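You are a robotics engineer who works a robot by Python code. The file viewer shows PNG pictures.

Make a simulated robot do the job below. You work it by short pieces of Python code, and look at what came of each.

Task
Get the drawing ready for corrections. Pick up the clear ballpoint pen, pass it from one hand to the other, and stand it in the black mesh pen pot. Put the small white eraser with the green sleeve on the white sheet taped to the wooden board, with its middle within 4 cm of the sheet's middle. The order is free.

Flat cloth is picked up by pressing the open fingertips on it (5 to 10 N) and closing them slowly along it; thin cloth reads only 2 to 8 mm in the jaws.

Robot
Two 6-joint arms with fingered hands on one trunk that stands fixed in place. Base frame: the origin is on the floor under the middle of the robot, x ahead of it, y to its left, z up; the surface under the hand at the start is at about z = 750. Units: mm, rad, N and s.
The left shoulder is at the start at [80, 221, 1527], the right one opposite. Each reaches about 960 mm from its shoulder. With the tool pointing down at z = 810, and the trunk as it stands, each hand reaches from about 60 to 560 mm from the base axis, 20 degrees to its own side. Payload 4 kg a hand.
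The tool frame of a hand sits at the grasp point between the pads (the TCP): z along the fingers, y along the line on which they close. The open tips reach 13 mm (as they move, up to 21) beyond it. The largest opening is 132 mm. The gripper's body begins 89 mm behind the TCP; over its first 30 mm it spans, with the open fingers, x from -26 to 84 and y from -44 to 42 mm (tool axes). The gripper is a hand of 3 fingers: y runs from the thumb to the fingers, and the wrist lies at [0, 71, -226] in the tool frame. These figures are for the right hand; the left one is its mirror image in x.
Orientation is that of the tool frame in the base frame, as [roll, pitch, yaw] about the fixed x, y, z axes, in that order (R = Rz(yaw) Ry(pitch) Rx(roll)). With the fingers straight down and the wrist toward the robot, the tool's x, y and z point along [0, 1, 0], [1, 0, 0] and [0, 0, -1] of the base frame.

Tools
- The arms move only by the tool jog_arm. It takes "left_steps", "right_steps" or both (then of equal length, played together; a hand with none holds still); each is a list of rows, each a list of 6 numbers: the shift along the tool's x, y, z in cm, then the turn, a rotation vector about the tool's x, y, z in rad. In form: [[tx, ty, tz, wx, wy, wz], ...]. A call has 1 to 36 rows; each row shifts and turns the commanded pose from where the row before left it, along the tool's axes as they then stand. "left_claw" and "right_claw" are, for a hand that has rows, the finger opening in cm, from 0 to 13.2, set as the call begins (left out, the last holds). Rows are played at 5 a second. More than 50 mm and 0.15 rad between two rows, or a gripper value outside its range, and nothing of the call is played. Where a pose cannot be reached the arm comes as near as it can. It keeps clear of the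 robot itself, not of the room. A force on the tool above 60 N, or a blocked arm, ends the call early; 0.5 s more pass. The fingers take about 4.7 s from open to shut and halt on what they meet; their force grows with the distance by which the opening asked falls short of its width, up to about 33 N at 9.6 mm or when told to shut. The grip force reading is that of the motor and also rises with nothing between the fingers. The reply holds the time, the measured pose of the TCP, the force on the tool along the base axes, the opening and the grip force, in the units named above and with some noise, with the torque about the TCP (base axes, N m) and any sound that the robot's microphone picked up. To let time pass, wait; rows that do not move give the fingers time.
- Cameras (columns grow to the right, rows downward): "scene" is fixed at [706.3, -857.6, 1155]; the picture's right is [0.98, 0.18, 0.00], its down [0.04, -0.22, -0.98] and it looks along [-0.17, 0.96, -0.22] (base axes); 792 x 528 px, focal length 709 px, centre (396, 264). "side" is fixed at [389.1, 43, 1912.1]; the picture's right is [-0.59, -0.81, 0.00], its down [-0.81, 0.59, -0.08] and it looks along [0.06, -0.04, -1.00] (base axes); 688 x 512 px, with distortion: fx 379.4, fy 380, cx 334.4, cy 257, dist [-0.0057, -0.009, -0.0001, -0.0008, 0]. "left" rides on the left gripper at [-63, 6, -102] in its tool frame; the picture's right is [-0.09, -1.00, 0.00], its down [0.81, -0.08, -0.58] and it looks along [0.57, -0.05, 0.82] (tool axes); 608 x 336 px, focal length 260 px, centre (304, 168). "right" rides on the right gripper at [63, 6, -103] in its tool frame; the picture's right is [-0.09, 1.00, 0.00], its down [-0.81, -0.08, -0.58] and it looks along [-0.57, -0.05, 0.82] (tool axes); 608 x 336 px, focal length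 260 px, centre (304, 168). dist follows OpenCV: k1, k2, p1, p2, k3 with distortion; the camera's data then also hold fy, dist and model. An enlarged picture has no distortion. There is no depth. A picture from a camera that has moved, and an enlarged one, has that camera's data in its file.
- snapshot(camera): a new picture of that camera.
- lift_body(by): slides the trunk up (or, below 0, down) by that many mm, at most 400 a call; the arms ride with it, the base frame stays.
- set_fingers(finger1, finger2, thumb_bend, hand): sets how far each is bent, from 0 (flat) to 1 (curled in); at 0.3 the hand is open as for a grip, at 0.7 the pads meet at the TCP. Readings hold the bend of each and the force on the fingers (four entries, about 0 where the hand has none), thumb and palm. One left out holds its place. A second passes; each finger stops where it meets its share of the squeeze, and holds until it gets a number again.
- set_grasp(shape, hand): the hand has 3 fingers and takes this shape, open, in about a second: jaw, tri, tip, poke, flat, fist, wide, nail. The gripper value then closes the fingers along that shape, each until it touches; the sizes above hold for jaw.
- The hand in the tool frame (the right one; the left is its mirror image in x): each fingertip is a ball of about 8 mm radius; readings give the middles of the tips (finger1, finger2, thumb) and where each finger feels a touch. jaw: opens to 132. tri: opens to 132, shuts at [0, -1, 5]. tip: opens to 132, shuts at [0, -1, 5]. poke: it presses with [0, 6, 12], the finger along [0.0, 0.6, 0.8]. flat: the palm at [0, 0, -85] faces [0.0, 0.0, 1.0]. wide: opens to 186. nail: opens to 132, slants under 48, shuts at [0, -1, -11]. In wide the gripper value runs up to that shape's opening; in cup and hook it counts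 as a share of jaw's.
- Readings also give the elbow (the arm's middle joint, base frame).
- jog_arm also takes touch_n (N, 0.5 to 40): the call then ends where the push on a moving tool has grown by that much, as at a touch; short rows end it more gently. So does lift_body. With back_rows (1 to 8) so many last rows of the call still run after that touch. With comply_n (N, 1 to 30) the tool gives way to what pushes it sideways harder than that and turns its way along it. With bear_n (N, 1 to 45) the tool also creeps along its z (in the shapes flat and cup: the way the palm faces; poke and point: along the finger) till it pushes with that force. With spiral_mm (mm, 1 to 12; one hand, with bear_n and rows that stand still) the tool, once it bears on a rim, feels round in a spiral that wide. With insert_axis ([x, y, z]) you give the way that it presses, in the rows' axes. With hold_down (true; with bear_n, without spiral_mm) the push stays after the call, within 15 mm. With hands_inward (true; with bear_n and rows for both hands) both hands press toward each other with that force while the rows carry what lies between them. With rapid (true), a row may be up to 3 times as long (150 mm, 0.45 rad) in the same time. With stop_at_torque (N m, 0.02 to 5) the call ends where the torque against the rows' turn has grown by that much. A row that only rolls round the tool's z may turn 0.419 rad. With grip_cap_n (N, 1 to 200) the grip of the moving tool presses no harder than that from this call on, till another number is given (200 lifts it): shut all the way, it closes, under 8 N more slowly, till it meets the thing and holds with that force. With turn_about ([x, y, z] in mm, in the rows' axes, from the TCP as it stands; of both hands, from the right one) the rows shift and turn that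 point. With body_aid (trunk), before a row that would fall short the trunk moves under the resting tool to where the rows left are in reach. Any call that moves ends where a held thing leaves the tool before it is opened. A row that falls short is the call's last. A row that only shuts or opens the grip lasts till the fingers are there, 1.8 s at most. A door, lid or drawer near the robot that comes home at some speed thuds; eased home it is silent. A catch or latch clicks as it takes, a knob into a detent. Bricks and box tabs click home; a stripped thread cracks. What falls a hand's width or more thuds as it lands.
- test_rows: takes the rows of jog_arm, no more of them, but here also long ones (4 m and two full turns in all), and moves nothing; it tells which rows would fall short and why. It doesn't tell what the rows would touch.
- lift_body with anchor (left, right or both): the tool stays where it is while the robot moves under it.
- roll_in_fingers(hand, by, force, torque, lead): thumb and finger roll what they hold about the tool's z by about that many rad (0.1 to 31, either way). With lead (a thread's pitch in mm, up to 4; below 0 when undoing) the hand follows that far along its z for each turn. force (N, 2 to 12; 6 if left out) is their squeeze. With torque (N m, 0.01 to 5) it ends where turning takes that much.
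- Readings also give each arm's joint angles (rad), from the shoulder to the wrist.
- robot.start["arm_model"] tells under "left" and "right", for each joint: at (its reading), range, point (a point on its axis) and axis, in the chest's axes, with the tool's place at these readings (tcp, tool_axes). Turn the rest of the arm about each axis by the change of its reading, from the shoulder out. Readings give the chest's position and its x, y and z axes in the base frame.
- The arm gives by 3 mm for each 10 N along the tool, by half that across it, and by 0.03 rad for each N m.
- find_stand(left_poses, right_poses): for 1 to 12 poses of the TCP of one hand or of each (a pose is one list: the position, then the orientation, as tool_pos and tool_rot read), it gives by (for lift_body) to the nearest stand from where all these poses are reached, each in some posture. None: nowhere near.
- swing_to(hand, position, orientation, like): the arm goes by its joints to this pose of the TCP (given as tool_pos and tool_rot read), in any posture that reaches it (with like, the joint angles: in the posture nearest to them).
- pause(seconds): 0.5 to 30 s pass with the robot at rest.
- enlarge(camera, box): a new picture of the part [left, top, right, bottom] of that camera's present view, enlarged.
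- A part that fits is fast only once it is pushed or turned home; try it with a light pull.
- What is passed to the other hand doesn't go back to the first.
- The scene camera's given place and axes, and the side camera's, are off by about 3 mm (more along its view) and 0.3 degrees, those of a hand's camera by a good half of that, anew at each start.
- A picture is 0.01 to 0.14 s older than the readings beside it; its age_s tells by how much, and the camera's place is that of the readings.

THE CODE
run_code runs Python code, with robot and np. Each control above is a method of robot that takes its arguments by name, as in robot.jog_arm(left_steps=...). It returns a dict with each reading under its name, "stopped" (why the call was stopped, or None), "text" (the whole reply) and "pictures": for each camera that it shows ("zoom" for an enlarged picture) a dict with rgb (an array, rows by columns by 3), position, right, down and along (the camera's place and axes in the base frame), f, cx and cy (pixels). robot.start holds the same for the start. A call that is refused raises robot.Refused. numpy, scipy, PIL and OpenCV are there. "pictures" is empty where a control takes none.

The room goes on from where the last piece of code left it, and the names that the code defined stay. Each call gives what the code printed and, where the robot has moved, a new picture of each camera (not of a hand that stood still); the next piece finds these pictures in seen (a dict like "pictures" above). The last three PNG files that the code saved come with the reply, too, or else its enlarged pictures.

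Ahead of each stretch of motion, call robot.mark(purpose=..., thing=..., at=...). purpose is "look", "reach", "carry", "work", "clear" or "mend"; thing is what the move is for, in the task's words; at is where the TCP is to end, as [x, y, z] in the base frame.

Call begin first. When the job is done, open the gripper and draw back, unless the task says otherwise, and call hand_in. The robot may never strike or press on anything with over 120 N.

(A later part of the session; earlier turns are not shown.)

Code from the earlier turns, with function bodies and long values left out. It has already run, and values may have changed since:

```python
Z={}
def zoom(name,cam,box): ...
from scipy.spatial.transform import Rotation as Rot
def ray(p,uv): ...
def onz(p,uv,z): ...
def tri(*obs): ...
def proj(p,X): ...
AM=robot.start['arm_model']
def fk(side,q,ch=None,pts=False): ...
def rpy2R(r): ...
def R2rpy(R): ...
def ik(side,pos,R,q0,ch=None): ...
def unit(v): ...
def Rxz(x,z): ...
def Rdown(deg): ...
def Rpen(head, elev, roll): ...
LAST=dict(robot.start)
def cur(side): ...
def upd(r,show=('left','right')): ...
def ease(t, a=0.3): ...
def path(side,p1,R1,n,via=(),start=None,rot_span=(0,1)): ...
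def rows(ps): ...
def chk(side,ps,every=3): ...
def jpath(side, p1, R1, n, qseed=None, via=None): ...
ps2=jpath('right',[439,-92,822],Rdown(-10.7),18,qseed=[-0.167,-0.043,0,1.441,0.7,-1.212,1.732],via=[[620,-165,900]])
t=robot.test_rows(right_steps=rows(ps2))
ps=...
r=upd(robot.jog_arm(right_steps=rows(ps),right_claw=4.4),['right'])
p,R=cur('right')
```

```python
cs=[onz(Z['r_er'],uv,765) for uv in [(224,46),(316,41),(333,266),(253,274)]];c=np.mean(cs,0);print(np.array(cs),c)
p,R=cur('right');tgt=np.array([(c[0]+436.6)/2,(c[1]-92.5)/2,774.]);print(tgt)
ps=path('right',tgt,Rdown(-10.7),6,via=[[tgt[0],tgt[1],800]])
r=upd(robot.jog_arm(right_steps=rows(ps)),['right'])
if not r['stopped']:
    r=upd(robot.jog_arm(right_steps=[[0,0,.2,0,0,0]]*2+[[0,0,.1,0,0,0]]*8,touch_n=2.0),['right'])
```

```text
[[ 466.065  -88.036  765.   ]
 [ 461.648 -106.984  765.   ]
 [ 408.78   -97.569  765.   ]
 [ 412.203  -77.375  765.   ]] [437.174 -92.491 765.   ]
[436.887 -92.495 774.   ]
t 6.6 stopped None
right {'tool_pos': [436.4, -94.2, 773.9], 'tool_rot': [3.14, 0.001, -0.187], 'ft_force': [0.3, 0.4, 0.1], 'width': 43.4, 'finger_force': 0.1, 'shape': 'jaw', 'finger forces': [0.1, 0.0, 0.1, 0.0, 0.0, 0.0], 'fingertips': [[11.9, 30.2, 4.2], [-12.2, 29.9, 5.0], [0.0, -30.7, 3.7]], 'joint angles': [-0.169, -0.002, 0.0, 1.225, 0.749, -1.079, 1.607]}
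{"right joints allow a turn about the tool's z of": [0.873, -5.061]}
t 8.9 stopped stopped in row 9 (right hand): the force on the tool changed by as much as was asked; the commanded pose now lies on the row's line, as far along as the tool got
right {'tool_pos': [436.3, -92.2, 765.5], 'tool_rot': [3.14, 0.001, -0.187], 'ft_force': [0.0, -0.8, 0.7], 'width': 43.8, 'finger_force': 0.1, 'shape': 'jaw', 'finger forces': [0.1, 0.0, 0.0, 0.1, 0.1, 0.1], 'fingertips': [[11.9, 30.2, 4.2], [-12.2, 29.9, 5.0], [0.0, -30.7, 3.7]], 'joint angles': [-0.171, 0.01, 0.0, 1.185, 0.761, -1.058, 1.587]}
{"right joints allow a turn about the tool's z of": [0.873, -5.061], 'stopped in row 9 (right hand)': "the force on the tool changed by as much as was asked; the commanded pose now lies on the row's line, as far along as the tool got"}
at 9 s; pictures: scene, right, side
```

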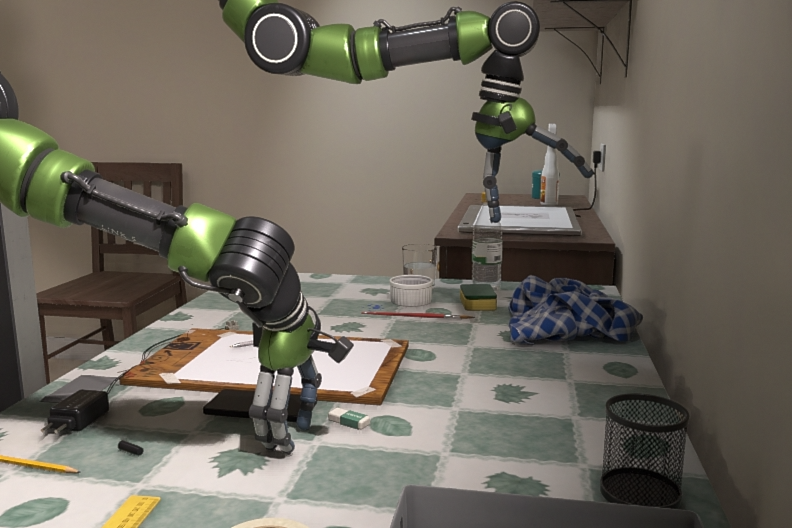

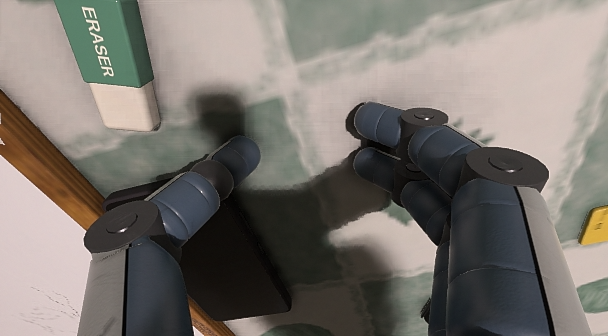

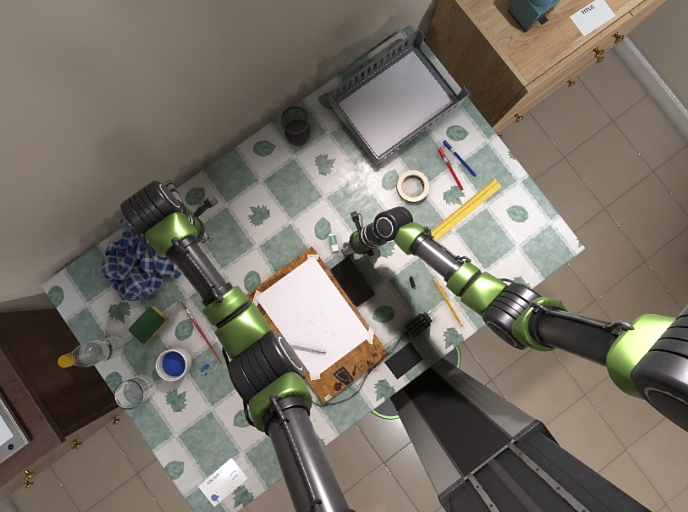

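```python
zoom('sc_er2','scene',[282,374,414,462])
zoom('si_er2','side',[278,200,393,286])
zoom('si_board2','side',[230,210,450,410])
```

```text
sc_er2 (528, 792, 3) {'position': array([ 706.3, -857.6, 1155. ]), 'right': array([0.984, 0.178, 0.   ]), 'down': array([ 0.039, -0.217, -0.975]), 'along': array([-0.173,  0.96 , -0.221]), 'f': 4251.8, 'cx': 684.0, 'cy': -660.0, 'age_s': 0.084}
si_er2 (510, 688, 3) {'position': array([ 389.1,   43. , 1912.1]), 'right': array([-0.589, -0.808,  0.   ]), 'down': array([-0.806,  0.587, -0.076]), 'along': array([ 0.061, -0.045, -0.997]), 'f': 2252.3, 'cx': 337.1, 'cy': 337.6, 'age_s': 0.09}
si_board2 (510, 688, 3) {'position': array([ 389.1,   43. , 1912.1]), 'right': array([-0.589, -0.808,  0.   ]), 'down': array([-0.806,  0.587, -0.076]), 'along': array([ 0.061, -0.045, -0.997]), 'f': 966.1, 'cx': 329.2, 'cy': 119.6, 'age_s': 0.09}
at 9 s; pictures: sc_er2.png, si_er2.png, si_board2.png
```

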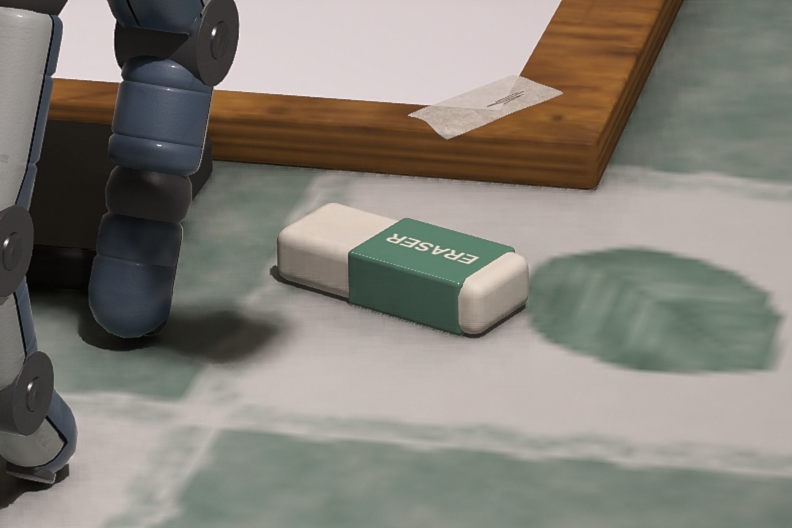

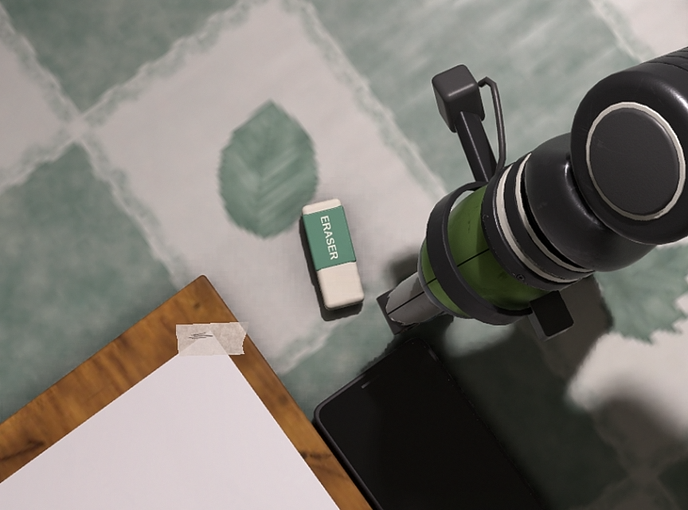

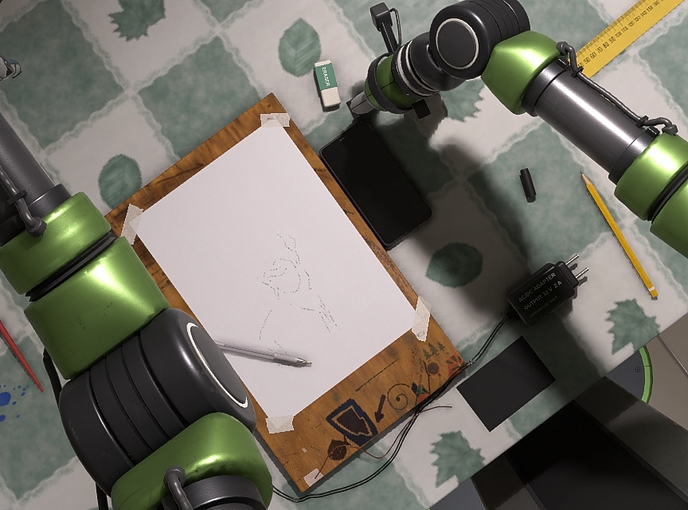

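```python
cs=np.array([onz(Z['si_er2'],uv,762) for uv in [(302,205),(340,197),(365,300),(326,309)]]);c=cs.mean(0);d=cs[0]+cs[1]-cs[2]-cs[3]
print(cs,c,np.degrees(np.arctan2(d[1],d[0])))
for a,b in [((403,218),(316,269)),((350,254),(356,260)),((514,247),(303,213)),((461,287),(344,205))]:
    print(tri((Z['sc_er2'],a),(Z['si_er2'],b)))
pr=seen['right']
for uv in [(84,82),(140,85),(66,0),(121,0),(104,127),(153,131)]: print(onz(pr,uv,765))
```

```text
[[525.842 -34.369 762.   ]
 [517.679 -52.61  762.   ]
 [467.121 -31.624 762.   ]
 [475.155 -12.735 762.   ]] [496.449 -32.834 762.   ] -22.829437375857516
(array([493.893, -20.824, 764.006]), [0.8, 0.8])
(array([486.268, -39.965, 763.58 ]), [0.1, 0.1])
(array([521.149, -32.362, 764.687]), [0.7, 0.7])
(array([513.089, -51.657, 763.624]), [0.2, 0.2])
[490.747 -19.858 765.   ]
[483.826 -39.793 765.   ]
[514.285 -33.881 765.   ]
[509.362 -51.083 765.   ]
[472.655 -13.926 765.   ]
[465.239 -32.841 765.   ]
at 9 s; pictures: none, as the robot has not moved
```

```python
p,R=cur('right');tgt=np.array([494.5,-33,766.3]);Rg=Rdown(-23)
robot.mark(purpose='mend',thing='small white eraser with the green sleeve',at=list(tgt))
ps=path('right',tgt+[0,0,20],Rg,9,via=[p+[0,0,50],tgt+[0,0,55]],rot_span=(0.15,0.9))
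r=upd(robot.jog_arm(right_steps=rows(ps)),['right'])
if not r['stopped']:
    ps=path('right',tgt,Rg,5)
    r=upd(robot.jog_arm(right_steps=rows(ps),touch_n=3),['right'])
```

```text
t 11.1 stopped None
right {'tool_pos': [494.5, -33.0, 788.0], 'tool_rot': [3.141, -0.001, -0.403], 'ft_force': [-0.3, -0.5, -0.7], 'width': 43.8, 'finger_force': 0.1, 'shape': 'jaw', 'finger forces': [0.1, 0.0, 0.0, 0.1, 0.0, 0.0], 'fingertips': [[11.9, 30.2, 4.2], [-12.2, 29.9, 5.0], [0.0, -30.7, 3.7]], 'joint angles': [-0.307, 0.145, 0.0, 1.094, 0.693, -0.866, 1.92]}
{"right joints allow a turn about the tool's z of": [0.698, -1.571]}
t 12.7 stopped None
right {'tool_pos': [496.9, -33.1, 764.4], 'tool_rot': [3.141, -0.003, -0.402], 'ft_force': [-0.7, -0.5, 0.6], 'width': 43.8, 'finger_force': 0.0, 'shape': 'jaw', 'finger forces': [0.1, 0.0, 0.0, 0.1, 0.0, 0.0], 'fingertips': [[11.9, 30.2, 4.2], [-12.2, 29.9, 5.0], [0.0, -30.7, 3.7]], 'joint angles': [-0.307, 0.185, 0.0, 0.969, 0.744, -0.801, 1.843]}
{"right joints allow a turn about the tool's z of": [0.698, -1.047]}
at 13 s; pictures: scene, right, side
```

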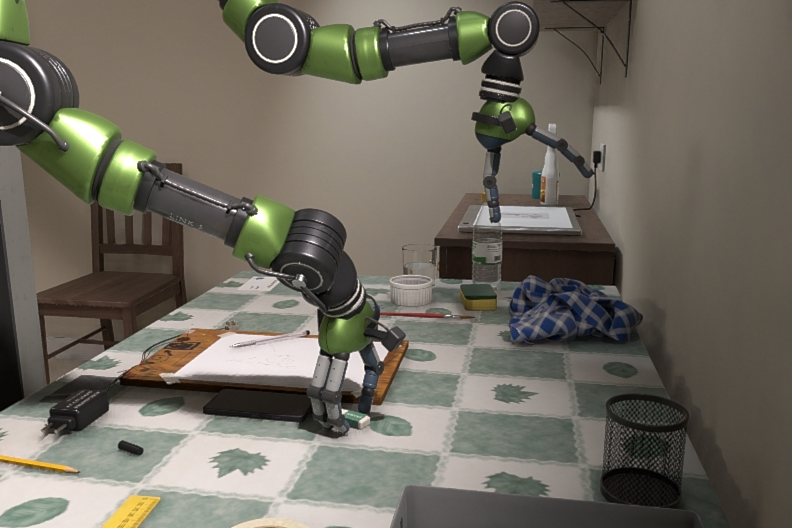

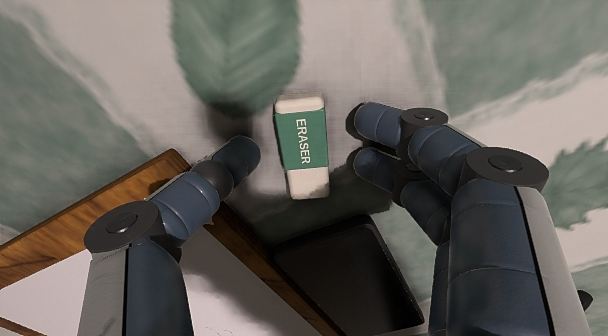

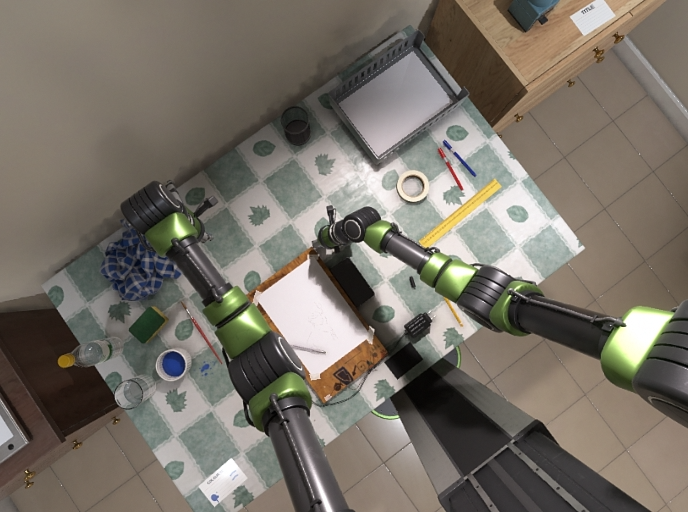

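```python
robot.mark(purpose='reach',thing='small white eraser with the green sleeve',at=[496,-33,765])
r=upd(robot.jog_arm(right_steps=[[0,0,0,0,0,0]],right_claw=0,grip_cap_n=8),['right'])
zoom('sc_g','scene',[282,374,414,462]);zoom('sc_board3','scene',[105,260,425,473]);
```

```text
t 14.4 stopped None
right {'tool_pos': [496.6, -33.3, 764.1], 'tool_rot': [3.141, -0.003, -0.402], 'ft_force': [-0.1, 0.8, 0.0], 'width': 19.0, 'finger_force': 8.2, 'shape': 'jaw', 'finger forces': [3.9, 3.9, 0.0, 0.0, 7.8, 0.0], 'fingertips': [[12.1, 16.6, 3.9], [-11.4, 16.5, 5.5], [0.3, -17.1, 3.4]], 'joint angles': [-0.307, 0.185, 0.0, 0.969, 0.745, -0.801, 1.843]}
{'left_mean force': [0.02, -0.18, -0.04], 'right_mean force': [-0.07, -0.18, 0.16], 'right_touch': [[10.7, 10.7, 5.1], [-11.0, 10.6, 5.0], [-0.3, -10.3, 4.2]], "right joints allow a turn about the tool's z of": [0.698, -1.047]}
sc_g (528, 792, 3) {'position': array([ 706.3, -857.6, 1155. ]), 'right': array([0.984, 0.178, 0.   ]), 'down': array([ 0.039, -0.217, -0.975]), 'along': array([-0.173,  0.96 , -0.221]), 'f': 4251.8, 'cx': 684.0, 'cy': -660.0, 'age_s': 0.096}
sc_board3 (528, 792, 3) {'position': array([ 706.3, -857.6, 1155. ]), 'right': array([0.984, 0.178, 0.   ]), 'down': array([ 0.039, -0.217, -0.975]), 'along': array([-0.173,  0.96 , -0.221]), 'f': 1753.9, 'cx': 720.2, 'cy': 10.3, 'age_s': 0.096}
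at 14 s; pictures: scene, right, side, sc_g.png, sc_board3.png
```

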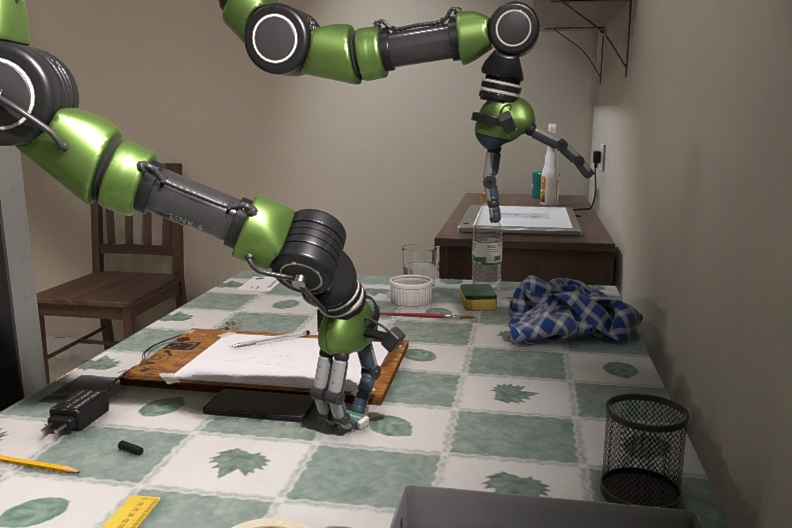

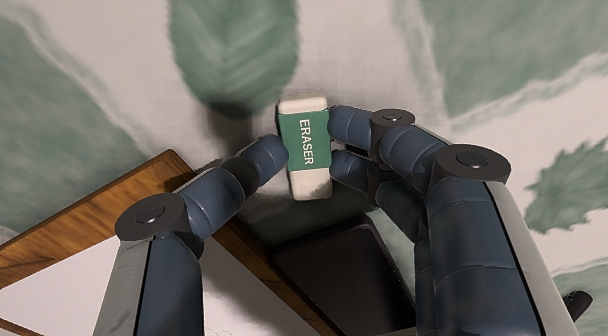

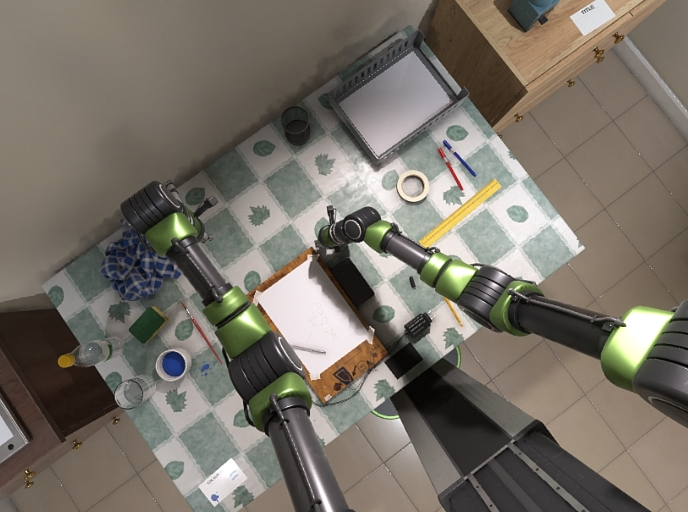

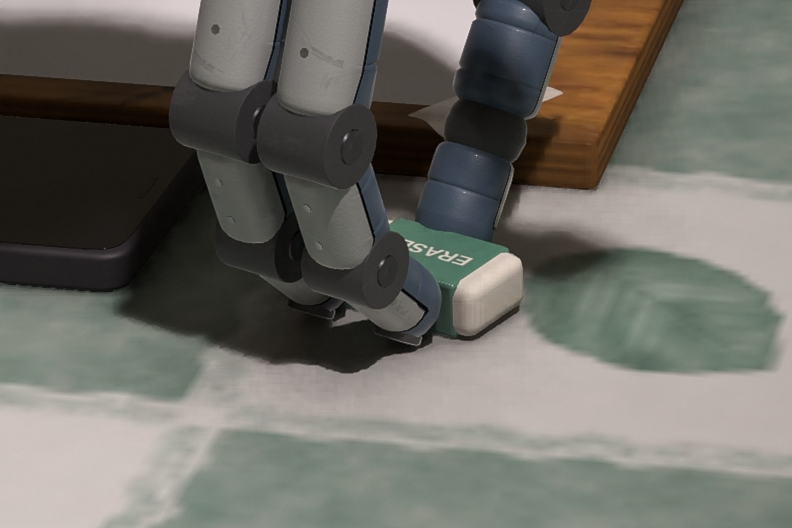

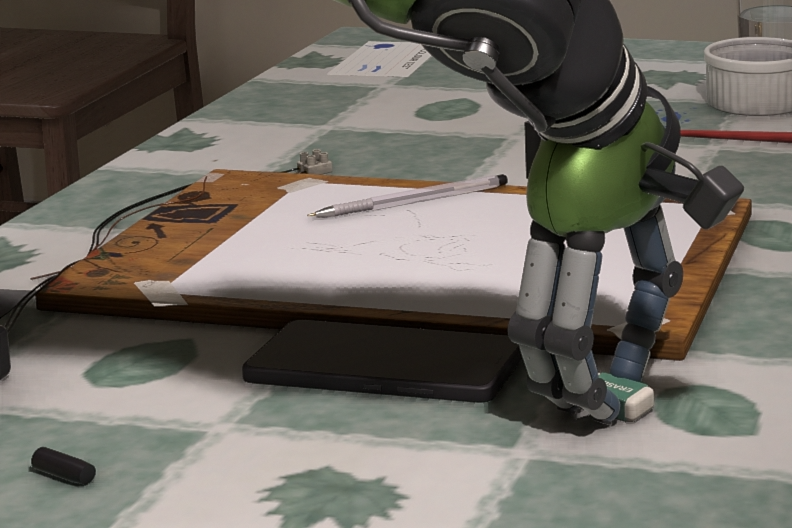

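```python
p,R=cur('right');tgt=np.array([353.5,144,775.]);Rg=Rdown(-5)
robot.mark(purpose='carry',thing='small white eraser with the green sleeve',at=list(tgt))
ps=path('right',tgt+[0,0,7],Rg,13,via=[p+[0,0,80],tgt+[0,0,70]],rot_span=(0.15,0.9))
chk('right',ps)
r=upd(robot.jog_arm(right_steps=rows(ps)),['right'])
if not r['stopped'] and r['right_width']>12:
    r=upd(robot.jog_arm(right_steps=[[0,0,.2,0,0,0]]*2+[[0,0,.1,0,0,0]]*8,touch_n=2.0),['right'])
```

```text
max step 26.975989907996194 0.04128305850440613
0 [497. -33. 764.] [-0.3   0.21  0.    0.93  0.76 -0.79  1.82] 0.0
3 [484. -17. 800.] [-0.35  0.13  0.    1.15  0.66 -0.88  1.98] 0.0
6 [436.  41. 825.] [-0.52  0.06  0.    1.31  0.6  -0.92  2.11] 0.0
9 [386. 104. 822.] [-0.71  0.07  0.    1.29  0.57 -0.88  2.17] 0.0
12 [354. 144. 787.] [-0.83  0.13  0.    1.11  0.61 -0.75  2.13] 0.0
13 [354. 144. 782.] [-0.83  0.14  0.    1.08  0.63 -0.73  2.12] 0.0
t 17.7 stopped None
right {'tool_pos': [350.0, 143.7, 784.2], 'tool_rot': [-3.132, -0.003, -0.086], 'ft_force': [0.5, -0.3, 0.2], 'width': 16.2, 'finger_force': 8.0, 'shape': 'jaw', 'finger forces': [3.9, 3.9, 0.0, 0.0, 7.9, 0.0], 'fingertips': [[12.2, 16.2, 5.1], [-12.2, 16.1, 4.0], [-0.3, -17.7, 4.5]], 'joint angles': [-0.84, 0.115, 0.0, 1.119, 0.618, -0.733, 2.136]}
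{'right_touch': [[11.3, 9.7, 5.3], [-12.0, 11.5, 5.4], [0.1, -10.7, 3.6]], "right joints allow a turn about the tool's z of": [0.349, -1.745]}
t 19.5 stopped stopped in row 7 (right hand): the force on the tool changed by as much as was asked; the commanded pose now lies on the row's line, as far along as the tool got
right {'tool_pos': [351.1, 144.9, 776.8], 'tool_rot': [-3.132, -0.003, -0.086], 'ft_force': [-0.5, 0.9, -0.5], 'width': 15.6, 'finger_force': 7.5, 'shape': 'jaw', 'finger forces': [3.7, 4.9, 0.0, 0.0, 8.5, 0.0], 'fingertips': [[12.2, 16.2, 5.1], [-11.7, 18.1, 5.2], [0.5, -17.3, 3.8]], 'joint angles': [-0.84, 0.131, 0.0, 1.077, 0.635, -0.712, 2.112]}
{'right_touch': [[11.6, 11.5, 5.3], [-11.0, 11.0, 5.2], [-0.3, -9.3, 4.3]], "right joints allow a turn about the tool's z of": [0.349, -1.571], 'stopped in row 7 (right hand)': "the force on the tool changed by as much as was asked; the commanded pose now lies on the row's line, as far along as the tool got"}
at 20 s; pictures: scene, right, side
```

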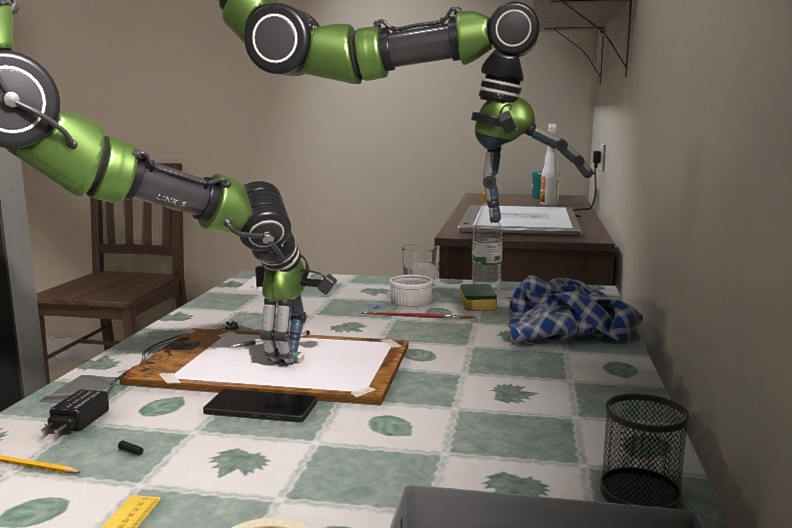

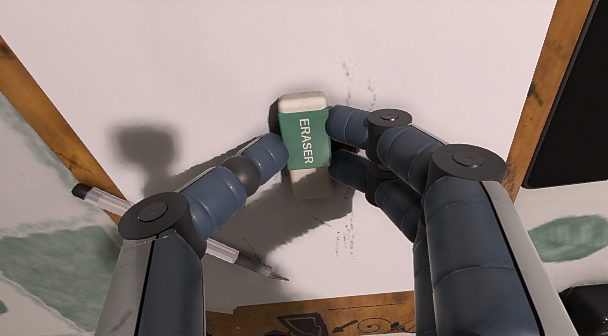

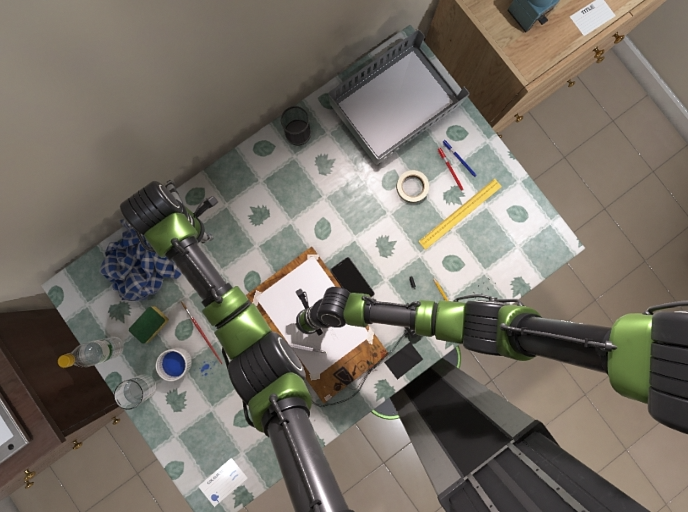

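```python
Z['r_pen']=seen['right']
print('pen by right cam',onz(seen['right'],(289,280),768),onz(seen['right'],(74,190),768))
qR=np.array(LAST['right_joint angles'])
for el,rl,rr,c in [(25,-55,30,[520,50,960]),(35,-55,30,[520,50,960]),(35,-60,25,[540,30,980]),(45,-60,25,[560,30,980]),(35,-65,20,[540,30,980])]:
    c=np.array(c,float);RL=Rpen(0,el,rl);RR=Rpen(0,el,rr);u=RL[:,0]
    ql,e1=ik('left',c,RL,[-0.157,-0.03,0,1.559,0.22,-1.07,-1.533]);qr,e2=ik('right',c+68*u,RR,qR);qp,e3=ik('right',c+68*u-70*RR[:,2],RR,qR)
    PL=fk('left',ql,None,True)[2];PR=fk('right',qr,None,True)[2]
    print(el,rl,rr,c);print('  L',ql,e1.round(3),PL[5].round());print('  R',qr,e2.round(3),PR[5].round(),'pre',qp,'wrist dist',np.linalg.norm(PL[5]-PR[5]).round())
```

```text
pen by right cam [238.766 174.872 768.   ] [344.326 274.288 768.   ]
25 -55 30 [520.  50. 960.]
  L [-0.076 -0.048  0.     1.666  0.249 -1.175 -1.598] 0.0 [ 441.  194. 1130.]
  R [-0.217  0.177  0.     1.412  1.228 -1.226  1.248] 0.0 [ 514. -124. 1134.] pre [-0.148  0.09   0.     1.68   1.194 -1.355  1.399] wrist dist 327.0
35 -55 30 [520.  50. 960.]
  L [-0.082 -0.119  0.     1.69   0.262 -0.96  -1.655] 0.0 [ 413.  194. 1113.]
  R [-0.233  0.096  0.     1.503  1.247 -1.16   1.09 ] 0.0 [ 484. -124. 1130.] pre [-0.163 -0.015  0.     1.775  1.208 -1.279  1.227] wrist dist 327.0
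35 -60 25 [540.  30. 980.]
  L [-0.087 -0.047  0.     1.644  0.358 -0.992 -1.698] 0.0 [ 440.  190. 1123.]
  R [-0.214  0.12   0.     1.566  1.13  -1.174  1.205] 0.0 [ 496. -129. 1162.] pre [-0.159  0.023  0.     1.833  1.096 -1.298  1.341] wrist dist 327.0
45 -60 25 [560.  30. 980.]
  L [-0.088 -0.05   0.     1.59   0.414 -0.778 -1.809] 0.0 [ 437.  190. 1103.]
  R [-0.22   0.091  0.     1.571  1.175 -1.093  1.009] 0.0 [ 485. -129. 1152.] pre [-0.167 -0.034  0.     1.845  1.132 -1.2    1.135] wrist dist 327.0
35 -65 20 [540.  30. 980.]
  L [-0.046 -0.024  0.     1.584  0.496 -0.992 -1.817] 0.0 [ 449.  205. 1111.]
  R [-0.254  0.111  0.     1.609  1.012 -1.127  1.295] 0.0 [ 488. -114. 1173.] pre [-0.218  0.017  0.     1.878  0.97  -1.253  1.432] wrist dist 327.0
at 20 s; pictures: none, as the robot has not moved
```

```python
HC=np.array([540,30,980.]);RL=Rpen(0,35,-60);RR=Rpen(0,35,25);U=RL[:,0]
pre=HC+68*U-70*RR[:,2]
robot.mark(purpose='clear',thing='small white eraser with the green sleeve',at=list(pre))
r=upd(robot.jog_arm(right_steps=[[0,0,0,0,0,0]],right_claw=3.8),['right'])
pu=unit([np.cos(np.radians(43)),np.sin(np.radians(43)),0]);G=np.array([239.5,175,768])+57*pu
robot.mark(purpose='reach',thing='clear ballpoint pen',at=list(G))
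r=upd(robot.set_grasp(shape='nail',hand='left'),['left'])
p,R=cur('right')
psR=path('right',pre,RR,18,via=[p+[0,0,130]],rot_span=(0.15,1))
psL=jpath('left',[G[0],G[1],815],Rdown(43),22,qseed=[-0.245,-0.28,0,1.6,-0.39,-1.9,-0.6],via=[[G[0]+110,G[1],890]])
chk('right',psR);chk('left',psL)
rR=rows(psR)+[[0.]*6]*8; rL=[[0.]*6]*4+rows(psL)
def arm_pts(side,q):
    p,R,P=fk(side,q,np.array(LAST['chest position']),True)
    K=[P[1],P[3],P[5],p-120*R[:,2],p]
    return np.vstack([np.linspace(a,b,12) for a,b in zip(K[:-1],K[1:])])
ql=np.array(LAST['left_joint angles']);qr=np.array(LAST['right_joint angles']);ds=[]
for i in range(27):
    ql,_=ik('left',*psL[max(0,i-4)],ql);qr,_=ik('right',*psR[min(i,18)],qr)
    ds.append(np.linalg.norm(arm_pts('left',ql)[:,None]-arm_pts('right',qr)[None],axis=2).min().round())
print(ds)
print(robot.test_rows(left_steps=rL,right_steps=rR)['text'])
```

```text
t 20.9 stopped None
right {'tool_pos': [351.0, 144.7, 776.8], 'tool_rot': [-3.132, -0.001, -0.086], 'ft_force': [1.3, 0.9, 0.3], 'width': 35.7, 'finger_force': 0.0, 'shape': 'jaw', 'finger forces': [0.1, 0.1, 0.0, 0.0, 0.1, 0.0], 'fingertips': [[12.0, 26.8, 5.0], [-11.5, 26.4, 5.6], [0.0, -28.2, 4.7]], 'joint angles': [-0.84, 0.131, 0.0, 1.079, 0.635, -0.712, 2.112]}
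{'left_mean force': [0.02, 0.17, 0.09], 'right_mean force': [0.11, 0.47, 0.25], "right joints allow a turn about the tool's z of": [0.349, -1.571]}
t 21.8 stopped None
left {'tool_pos': [727.3, 220.4, 1025.2], 'tool_rot': [2.643, 0.002, 1.569], 'ft_force': [0.5, -0.6, 0.1], 'width': 131.8, 'finger_force': 0.1, 'shape': 'nail', 'finger forces': [0.0, 0.1, 0.0, 0.0, 0.1, 0.0], 'fingertips': [[-12.4, 73.8, 4.3], [11.1, 74.1, 5.5], [0.7, -74.6, 4.2]], 'joint angles': [0.0, 0.644, 0.0, 1.066, 0.0, -1.908, 0.0]}
goal [-0.231 -0.278  0.     1.616 -0.39  -1.922 -0.614] 4.40576622272745e-08
max step 28.556705492820626 0.06340963270050243
0 [351. 145. 777.] [-0.83  0.14  0.    1.06  0.65 -0.71  2.1 ] 0.0
3 [355. 142. 812.] [-0.82  0.1   0.    1.23  0.58 -0.81  2.18] 0.0
6 [383. 123. 884.] [-0.74  0.01  0.    1.53  0.56 -0.97  2.15] 0.0
9 [429.  91. 948.] [-0.6  -0.05  0.    1.74  0.66 -1.06  1.94] 0.0
12 [ 482.   54. 1004.] [-0.42 -0.06  0.    1.84  0.82 -1.16  1.69] 0.0
15 [ 535.   17. 1052.] [-0.24 -0.01  0.    1.86  1.01 -1.25  1.45] 0.0
18 [ 559.    0. 1071.] [-0.16  0.02  0.    1.83  1.1  -1.3   1.34] 0.0
max step 28.708842213559183 0.05657906148517385
0 [ 727.  220. 1025.] [-0.    0.66  0.    1.04  0.   -1.89 -0.  ] 0.0
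3 [ 700.  220. 1014.] [-0.    0.58  0.    1.14 -0.02 -1.94 -0.05] 0.0
6 [632. 219. 986.] [-0.02  0.4   0.    1.34 -0.09 -2.01 -0.18] 0.018
9 [552. 217. 952.] [-0.03  0.2   0.    1.52 -0.18 -2.01 -0.32] 0.061
12 [474. 216. 917.] [-0.06  0.03  0.    1.63 -0.26 -2.01 -0.46] 0.057
15 [396. 215. 880.] [-0.11 -0.11  0.    1.68 -0.33 -2.01 -0.55] 0.02
18 [324. 214. 842.] [-0.18 -0.22  0.    1.66 -0.37 -1.97 -0.61] 0.0
21 [284. 214. 817.] [-0.23 -0.27  0.    1.62 -0.39 -1.93 -0.61] 0.0
22 [281. 214. 815.] [-0.23 -0.28  0.    1.62 -0.39 -1.92 -0.61] 0.0
[np.float64(292.0), np.float64(289.0), np.float64(280.0), np.float64(265.0), np.float64(251.0), np.float64(240.0), np.float64(232.0), np.float64(227.0), np.float64(221.0), np.float64(213.0), np.float64(205.0), np.float64(198.0), np.float64(183.0), np.float64(182.0), np.float64(196.0), np.float64(209.0), np.float64(219.0), np.float64(227.0), np.float64(231.0), np.float64(235.0), np.float64(239.0), np.float64(248.0), np.float64(258.0), np.float64(267.0), np.float64(275.0), np.float64(280.0), np.float64(281.0)]
left hand would fall short: row 10, 11, 12, 13, 14 (row 10: joint 5 at its end (1 is at the shoulder); short by 17.0 mm and 0.035 rad; another posture of the arm reaches the last pose; with body_aid the robot looks for a place from which the rows are in reach)
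left fingertips at the last pose, as now bent (base frame): [[323.0, 151.0, 811.0], [340.0, 168.0, 811.0], [230.0, 268.0, 813.0]]
right fingertips at the last pose, as now bent (base frame): [[580.0, -22.0, 1065.0], [561.0, -21.0, 1051.0], [557.0, 28.0, 1077.0]]
at 22 s; pictures: scene, right, side
```

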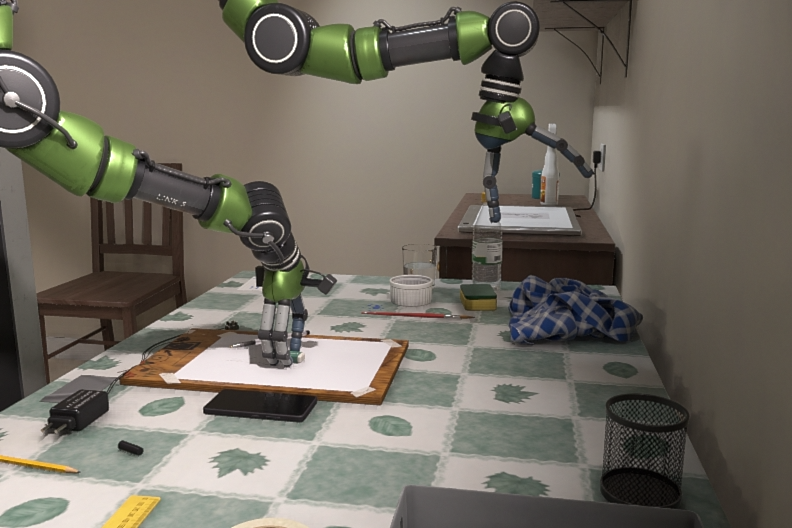

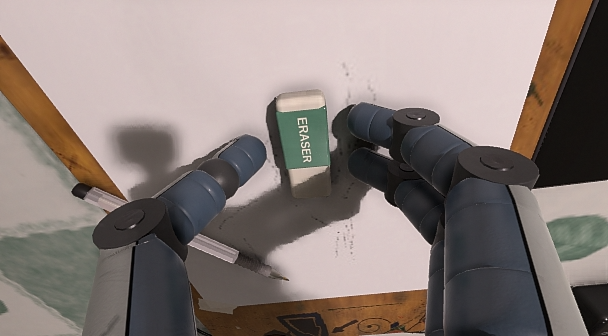

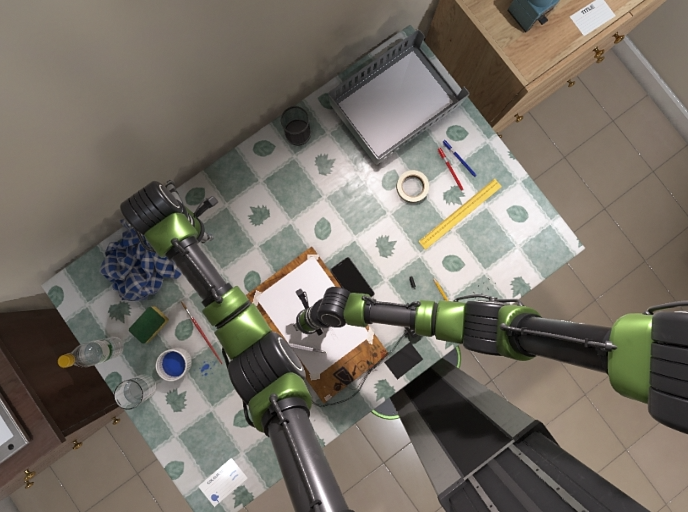

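```python
psL=jpath('left',[G[0],G[1],815],Rdown(43),21,qseed=[-0.245,-0.28,0,1.6,-0.39,-1.9,-0.6])
chk('left',psL)
D=6
rR=rows(psR)+[[0.]*6]*(21+D-18); rL=[[0.]*6]*D+rows(psL)
ql=np.array(LAST['left_joint angles']);qr=np.array(LAST['right_joint angles']);ds=[]
for i in range(22+D):
    ql,_=ik('left',*psL[max(0,i-D)],ql);qr,_=ik('right',*psR[min(i,18)],qr)
    ds.append(int(np.linalg.norm(arm_pts('left',ql)[:,None]-arm_pts('right',qr)[None],axis=2).min()))
print(ds)
t=robot.test_rows(left_steps=rL,right_steps=rR)['text'];print(t)
if 'every row is in reach' in t and min(ds)>180 and min(p[2] for p,R in psL)>805:
    r=upd(robot.jog_arm(left_steps=rL,right_steps=rR,left_claw=2.2))
```

```text
goal [-0.231 -0.278  0.     1.616 -0.39  -1.922 -0.614] 4.40576622272745e-08
max step 31.54294447128601 0.05930198687320633
0 [ 727.  220. 1025.] [-0.    0.66  0.    1.04  0.   -1.89 -0.  ] 0.0
3 [ 704.  213. 1001.] [-0.02  0.6   0.    1.07 -0.02 -1.89 -0.04] 0.0
6 [642. 200. 947.] [-0.05  0.44  0.    1.17 -0.09 -1.9  -0.14] 0.0
9 [563. 190. 896.] [-0.09  0.27  0.    1.28 -0.16 -1.91 -0.25] 0.0
12 [479. 188. 856.] [-0.14  0.1   0.    1.38 -0.23 -1.91 -0.36] 0.0
15 [391. 195. 830.] [-0.18 -0.07  0.    1.49 -0.3  -1.92 -0.47] 0.0
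18 [313. 207. 817.] [-0.22 -0.22  0.    1.58 -0.36 -1.92 -0.57] 0.0
21 [281. 214. 815.] [-0.23 -0.28  0.    1.62 -0.39 -1.92 -0.61] 0.0
[292, 289, 279, 265, 251, 241, 238, 237, 234, 226, 214, 204, 193, 175, 169, 169, 171, 175, 180, 187, 198, 213, 229, 245, 260, 271, 278, 281]
every row is in reach
left fingertips at the last pose, as now bent (base frame): [[323.0, 151.0, 811.0], [340.0, 168.0, 811.0], [230.0, 268.0, 812.0]]
right fingertips at the last pose, as now bent (base frame): [[580.0, -22.0, 1065.0], [561.0, -21.0, 1051.0], [557.0, 28.0, 1077.0]]
at 22 s; pictures: scene, side
```

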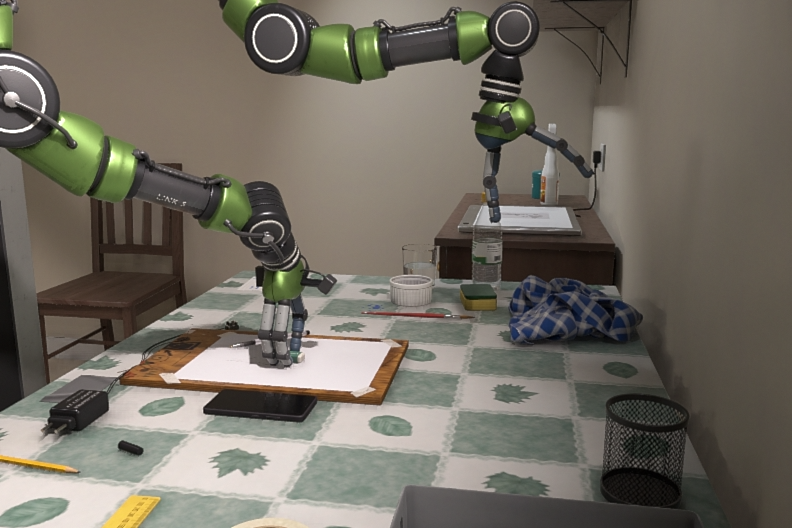

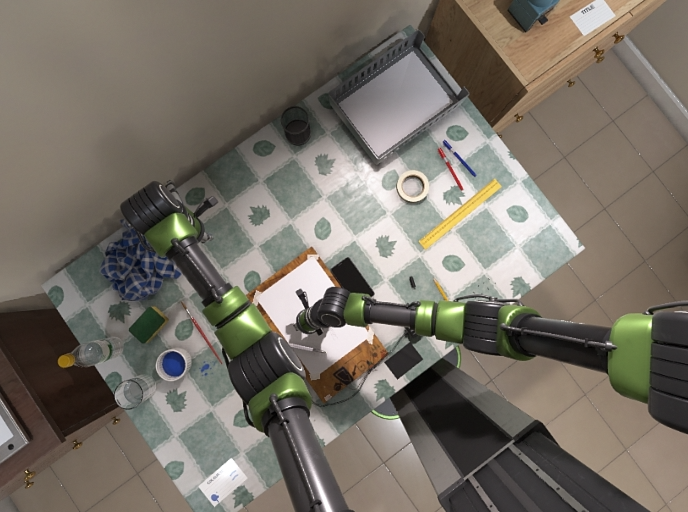

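```python
D=8
rR=rows(psR)+[[0.]*6]*(21+D-18); rL=[[0.]*6]*D+rows(psL)
robot.mark(purpose='reach',thing='clear ballpoint pen',at=list(G))
r=upd(robot.jog_arm(left_steps=rL,right_steps=rR,left_claw=2.2))
zoom('l_pen','left',[150,0,454,336]);zoom('sc_lh','scene',[180,260,345,370]);
```

```text
t 28.8 stopped None
left {'tool_pos': [279.6, 213.6, 816.7], 'tool_rot': [3.14, -0.003, 0.754], 'ft_force': [0.2, 0.2, 0.1], 'width': 22.4, 'finger_force': 0.2, 'shape': 'nail', 'finger forces': [0.0, 0.0, 0.1, 0.0, 0.0, 0.1], 'fingertips': [[-12.1, 18.7, -10.7], [12.3, 19.5, -10.3], [-0.2, -20.7, -11.3]], 'joint angles': [-0.232, -0.29, 0.0, 1.634, -0.389, -1.925, -0.609]}
right {'tool_pos': [561.3, -2.6, 1070.5], 'tool_rot': [-2.705, -0.61, -0.001], 'ft_force': [1.0, 0.7, 0.9], 'width': 36.1, 'finger_force': 0.0, 'shape': 'jaw', 'finger forces': [0.1, 0.1, 0.0, 0.1, 0.0, 0.0], 'fingertips': [[12.0, 26.8, 5.0], [-11.5, 26.4, 5.6], [0.0, -28.2, 4.7]], 'joint angles': [-0.155, 0.023, 0.0, 1.84, 1.094, -1.304, 1.346]}
{"left joints allow a turn about the tool's z of": [2.094, -0.349], "right joints allow a turn about the tool's z of": [1.222, -1.571]}
l_pen (336, 608, 3) {'position': array([236.2, 167.6, 919.1]), 'right': array([-0.749,  0.662, -0.002]), 'down': array([0.54 , 0.613, 0.576]), 'along': array([ 0.383,  0.431, -0.817]), 'f': 259.7, 'cx': 304.0, 'cy': 168.0, 'age_s': 0.069}
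sc_lh (528, 792, 3) {'position': array([ 706.3, -857.6, 1155. ]), 'right': array([0.984, 0.178, 0.   ]), 'down': array([ 0.039, -0.217, -0.975]), 'along': array([-0.173,  0.96 , -0.221]), 'f': 3401.5, 'cx': 1036.8, 'cy': 19.2, 'age_s': 0.074}
at 29 s; pictures: scene, right, left, side, l_pen.png, sc_lh.png
```

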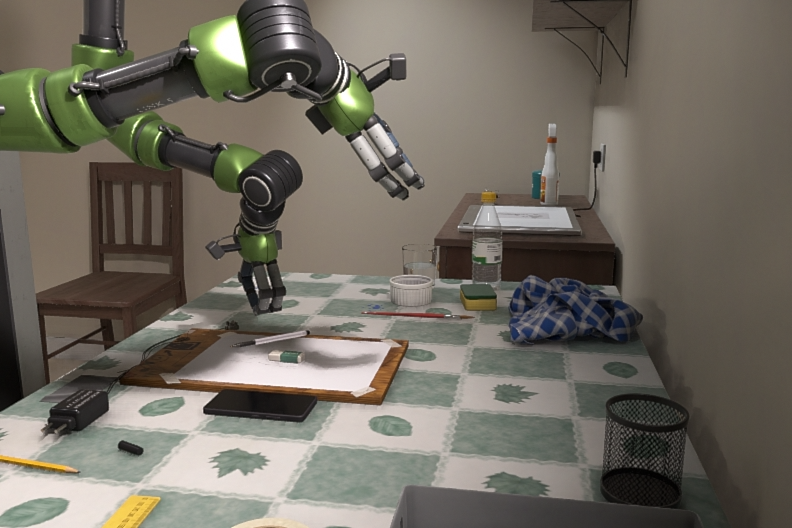

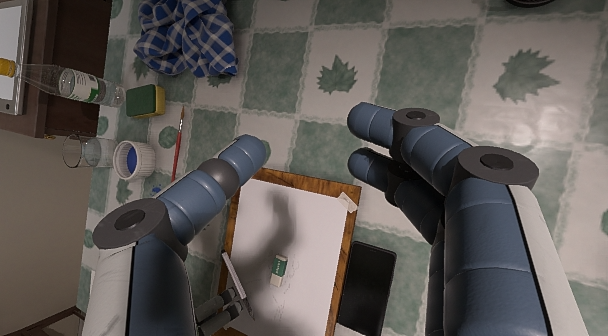

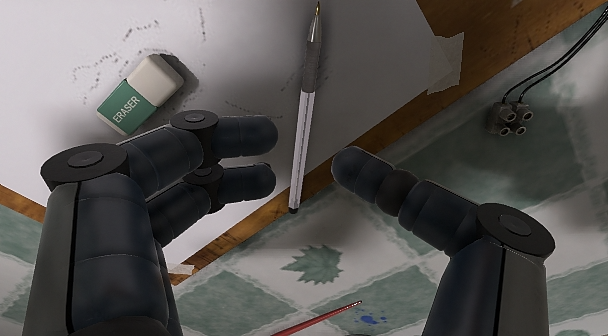

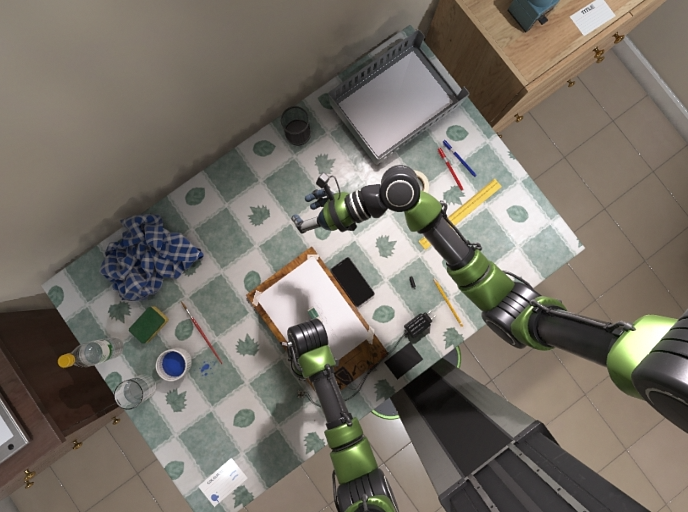

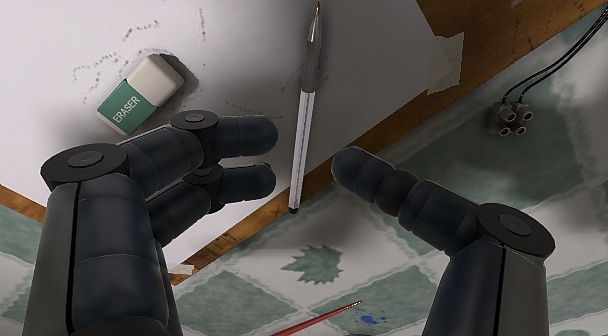

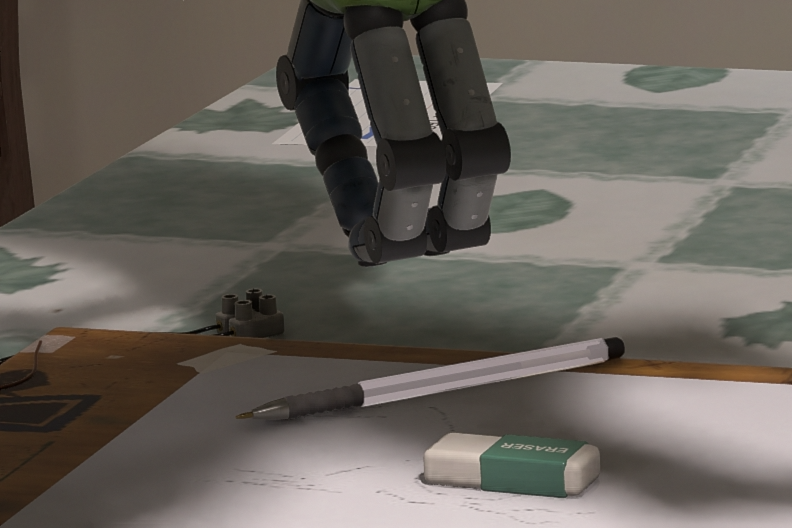

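```python
zoom('l_pen2','left',[210,0,410,111]);zoom('l_pen3','left',[200,110,400,221]);
pl=seen['left'];p,R=cur('left')
for uv in [(318.5,1),(308.5,92),(293.5,211)]:
    X=onz(pl,uv,767.8);print(X,R.T@(X-p))
print(tri((pl,(308.5,92)),(Z['sc_lh'],(362,394))),tri((pl,(293.5,211)),(Z['sc_lh'],(621,347)),(Z['r_pen'],(74,190))),tri((pl,(318.5,1)),(Z['r_pen'],(289,280))))
for uv in [(183,83),(128,135)]:
    X=onz(pl,uv,768);print('eraser corner',X,R.T@(X-p))
for f in LAST['left_fingertips']: print(proj(Z['l_pen3'],p+R@f))
```

```text
l_pen2 (336, 608, 3) {'position': array([236.2, 167.6, 919.1]), 'right': array([-0.749,  0.662, -0.002]), 'down': array([0.54 , 0.613, 0.576]), 'along': array([ 0.383,  0.431, -0.817]), 'f': 786.1, 'cx': 285.8, 'cy': 508.5, 'age_s': 0.069}
l_pen3 (336, 608, 3) {'position': array([236.2, 167.6, 919.1]), 'right': array([-0.749,  0.662, -0.002]), 'down': array([0.54 , 0.613, 0.576]), 'along': array([ 0.383,  0.431, -0.817]), 'f': 786.1, 'cx': 316.1, 'cy': 175.6, 'age_s': 0.069}
[235.375 176.954 767.8  ] [-57.471  -3.639  48.722]
[268.685 207.93  767.8  ] [-11.984  -3.417  48.859]
[341.544 273.573 767.8  ] [86.062 -1.392 49.156]
(array([271.83 , 210.23 , 764.537]), [2.7, 2.7]) (array([344.972, 276.932, 765.144]), [1.6, 2.8, 2.1]) (array([235.226, 176.439, 765.71 ]), [0.7, 0.7])
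eraser corner [319.658 155.815 768.   ] [-10.503  69.468  48.779]
eraser corner [375.877 151.317 768.   ] [ 27.399 111.231  48.96 ]
[168.937  80.564]
[166.246 223.014]
[447.908 179.42 ]
at 29 s; pictures: l_pen2.png, l_pen3.png
```

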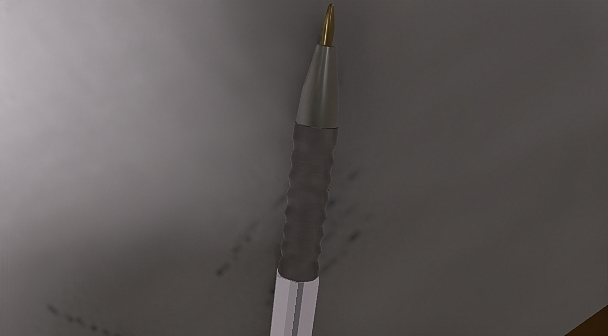

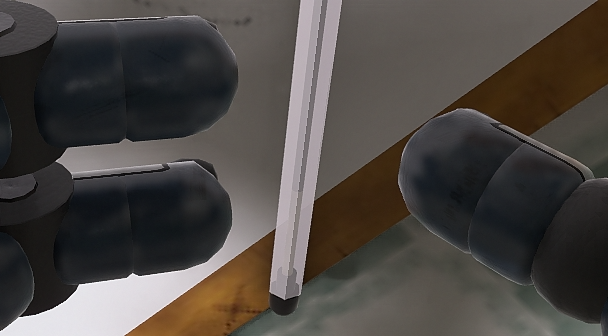

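```python
p,R=cur('left');tgt=p+R@np.array([1.0,-2.3,0]);tgt[2]=767.0;print(tgt)
robot.mark(purpose='reach',thing='clear ballpoint pen',at=[tgt[0],tgt[1],762])
ps=path('left',tgt,Rdown(42.5),7,via=[[tgt[0],tgt[1],795]])
r=upd(robot.jog_arm(left_steps=rows(ps)),['left'])
if not r['stopped']:
    r=upd(robot.jog_arm(left_steps=[[0.]*6]*4,bear_n=3),['left'])
zoom('l_pen4','left',[170,60,440,209]);zoom('sc_lh2','scene',[195,290,327,378]);
```

```text
[278.754 215.961 767.   ]
t 30.8 stopped None
left {'tool_pos': [280.0, 216.2, 764.5], 'tool_rot': [-3.14, 0.002, 0.737], 'ft_force': [-0.6, 0.1, 0.0], 'width': 22.4, 'finger_force': 0.0, 'shape': 'nail', 'finger forces': [0.1, 0.0, 0.1, 0.0, 0.0, 0.0], 'fingertips': [[-12.1, 18.7, -10.7], [12.3, 19.5, -10.3], [-0.2, -20.7, -11.3]], 'joint angles': [-0.23, -0.236, 0.0, 1.429, -0.382, -1.782, -0.569]}
{"left joints allow a turn about the tool's z of": [2.094, -2.618]}
t 31.9 stopped None
left {'tool_pos': [279.9, 214.5, 762.8], 'tool_rot': [-3.139, 0.002, 0.74], 'ft_force': [0.1, -0.4, -0.4], 'width': 22.4, 'finger_force': 0.0, 'shape': 'nail', 'finger forces': [0.0, 0.0, 0.1, 0.0, 0.0, 0.1], 'fingertips': [[-12.1, 18.7, -10.7], [12.3, 19.5, -10.3], [-0.2, -20.7, -11.3]], 'joint angles': [-0.229, -0.232, 0.0, 1.414, -0.38, -1.773, -0.565]}
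{'left_mean force': [0.02, 0.07, -0.07], 'right_mean force': [0.15, -0.21, 0.21], "left joints allow a turn about the tool's z of": [2.094, -2.618]}
l_pen4 (336, 608, 3) {'position': array([236.3, 168.6, 865.4]), 'right': array([-0.74 ,  0.672,  0.002]), 'down': array([0.551, 0.605, 0.575]), 'along': array([ 0.385,  0.426, -0.818]), 'f': 584.8, 'cx': 301.7, 'cy': 243.4, 'age_s': 0.094}
sc_lh2 (528, 792, 3) {'position': array([ 706.3, -857.6, 1155. ]), 'right': array([0.984, 0.178, 0.   ]), 'down': array([ 0.039, -0.217, -0.975]), 'along': array([-0.173,  0.96 , -0.221]), 'f': 4251.8, 'cx': 1206.0, 'cy': -156.0, 'age_s': 0.099}
at 32 s; pictures: scene, left, side, l_pen4.png, sc_lh2.png
```

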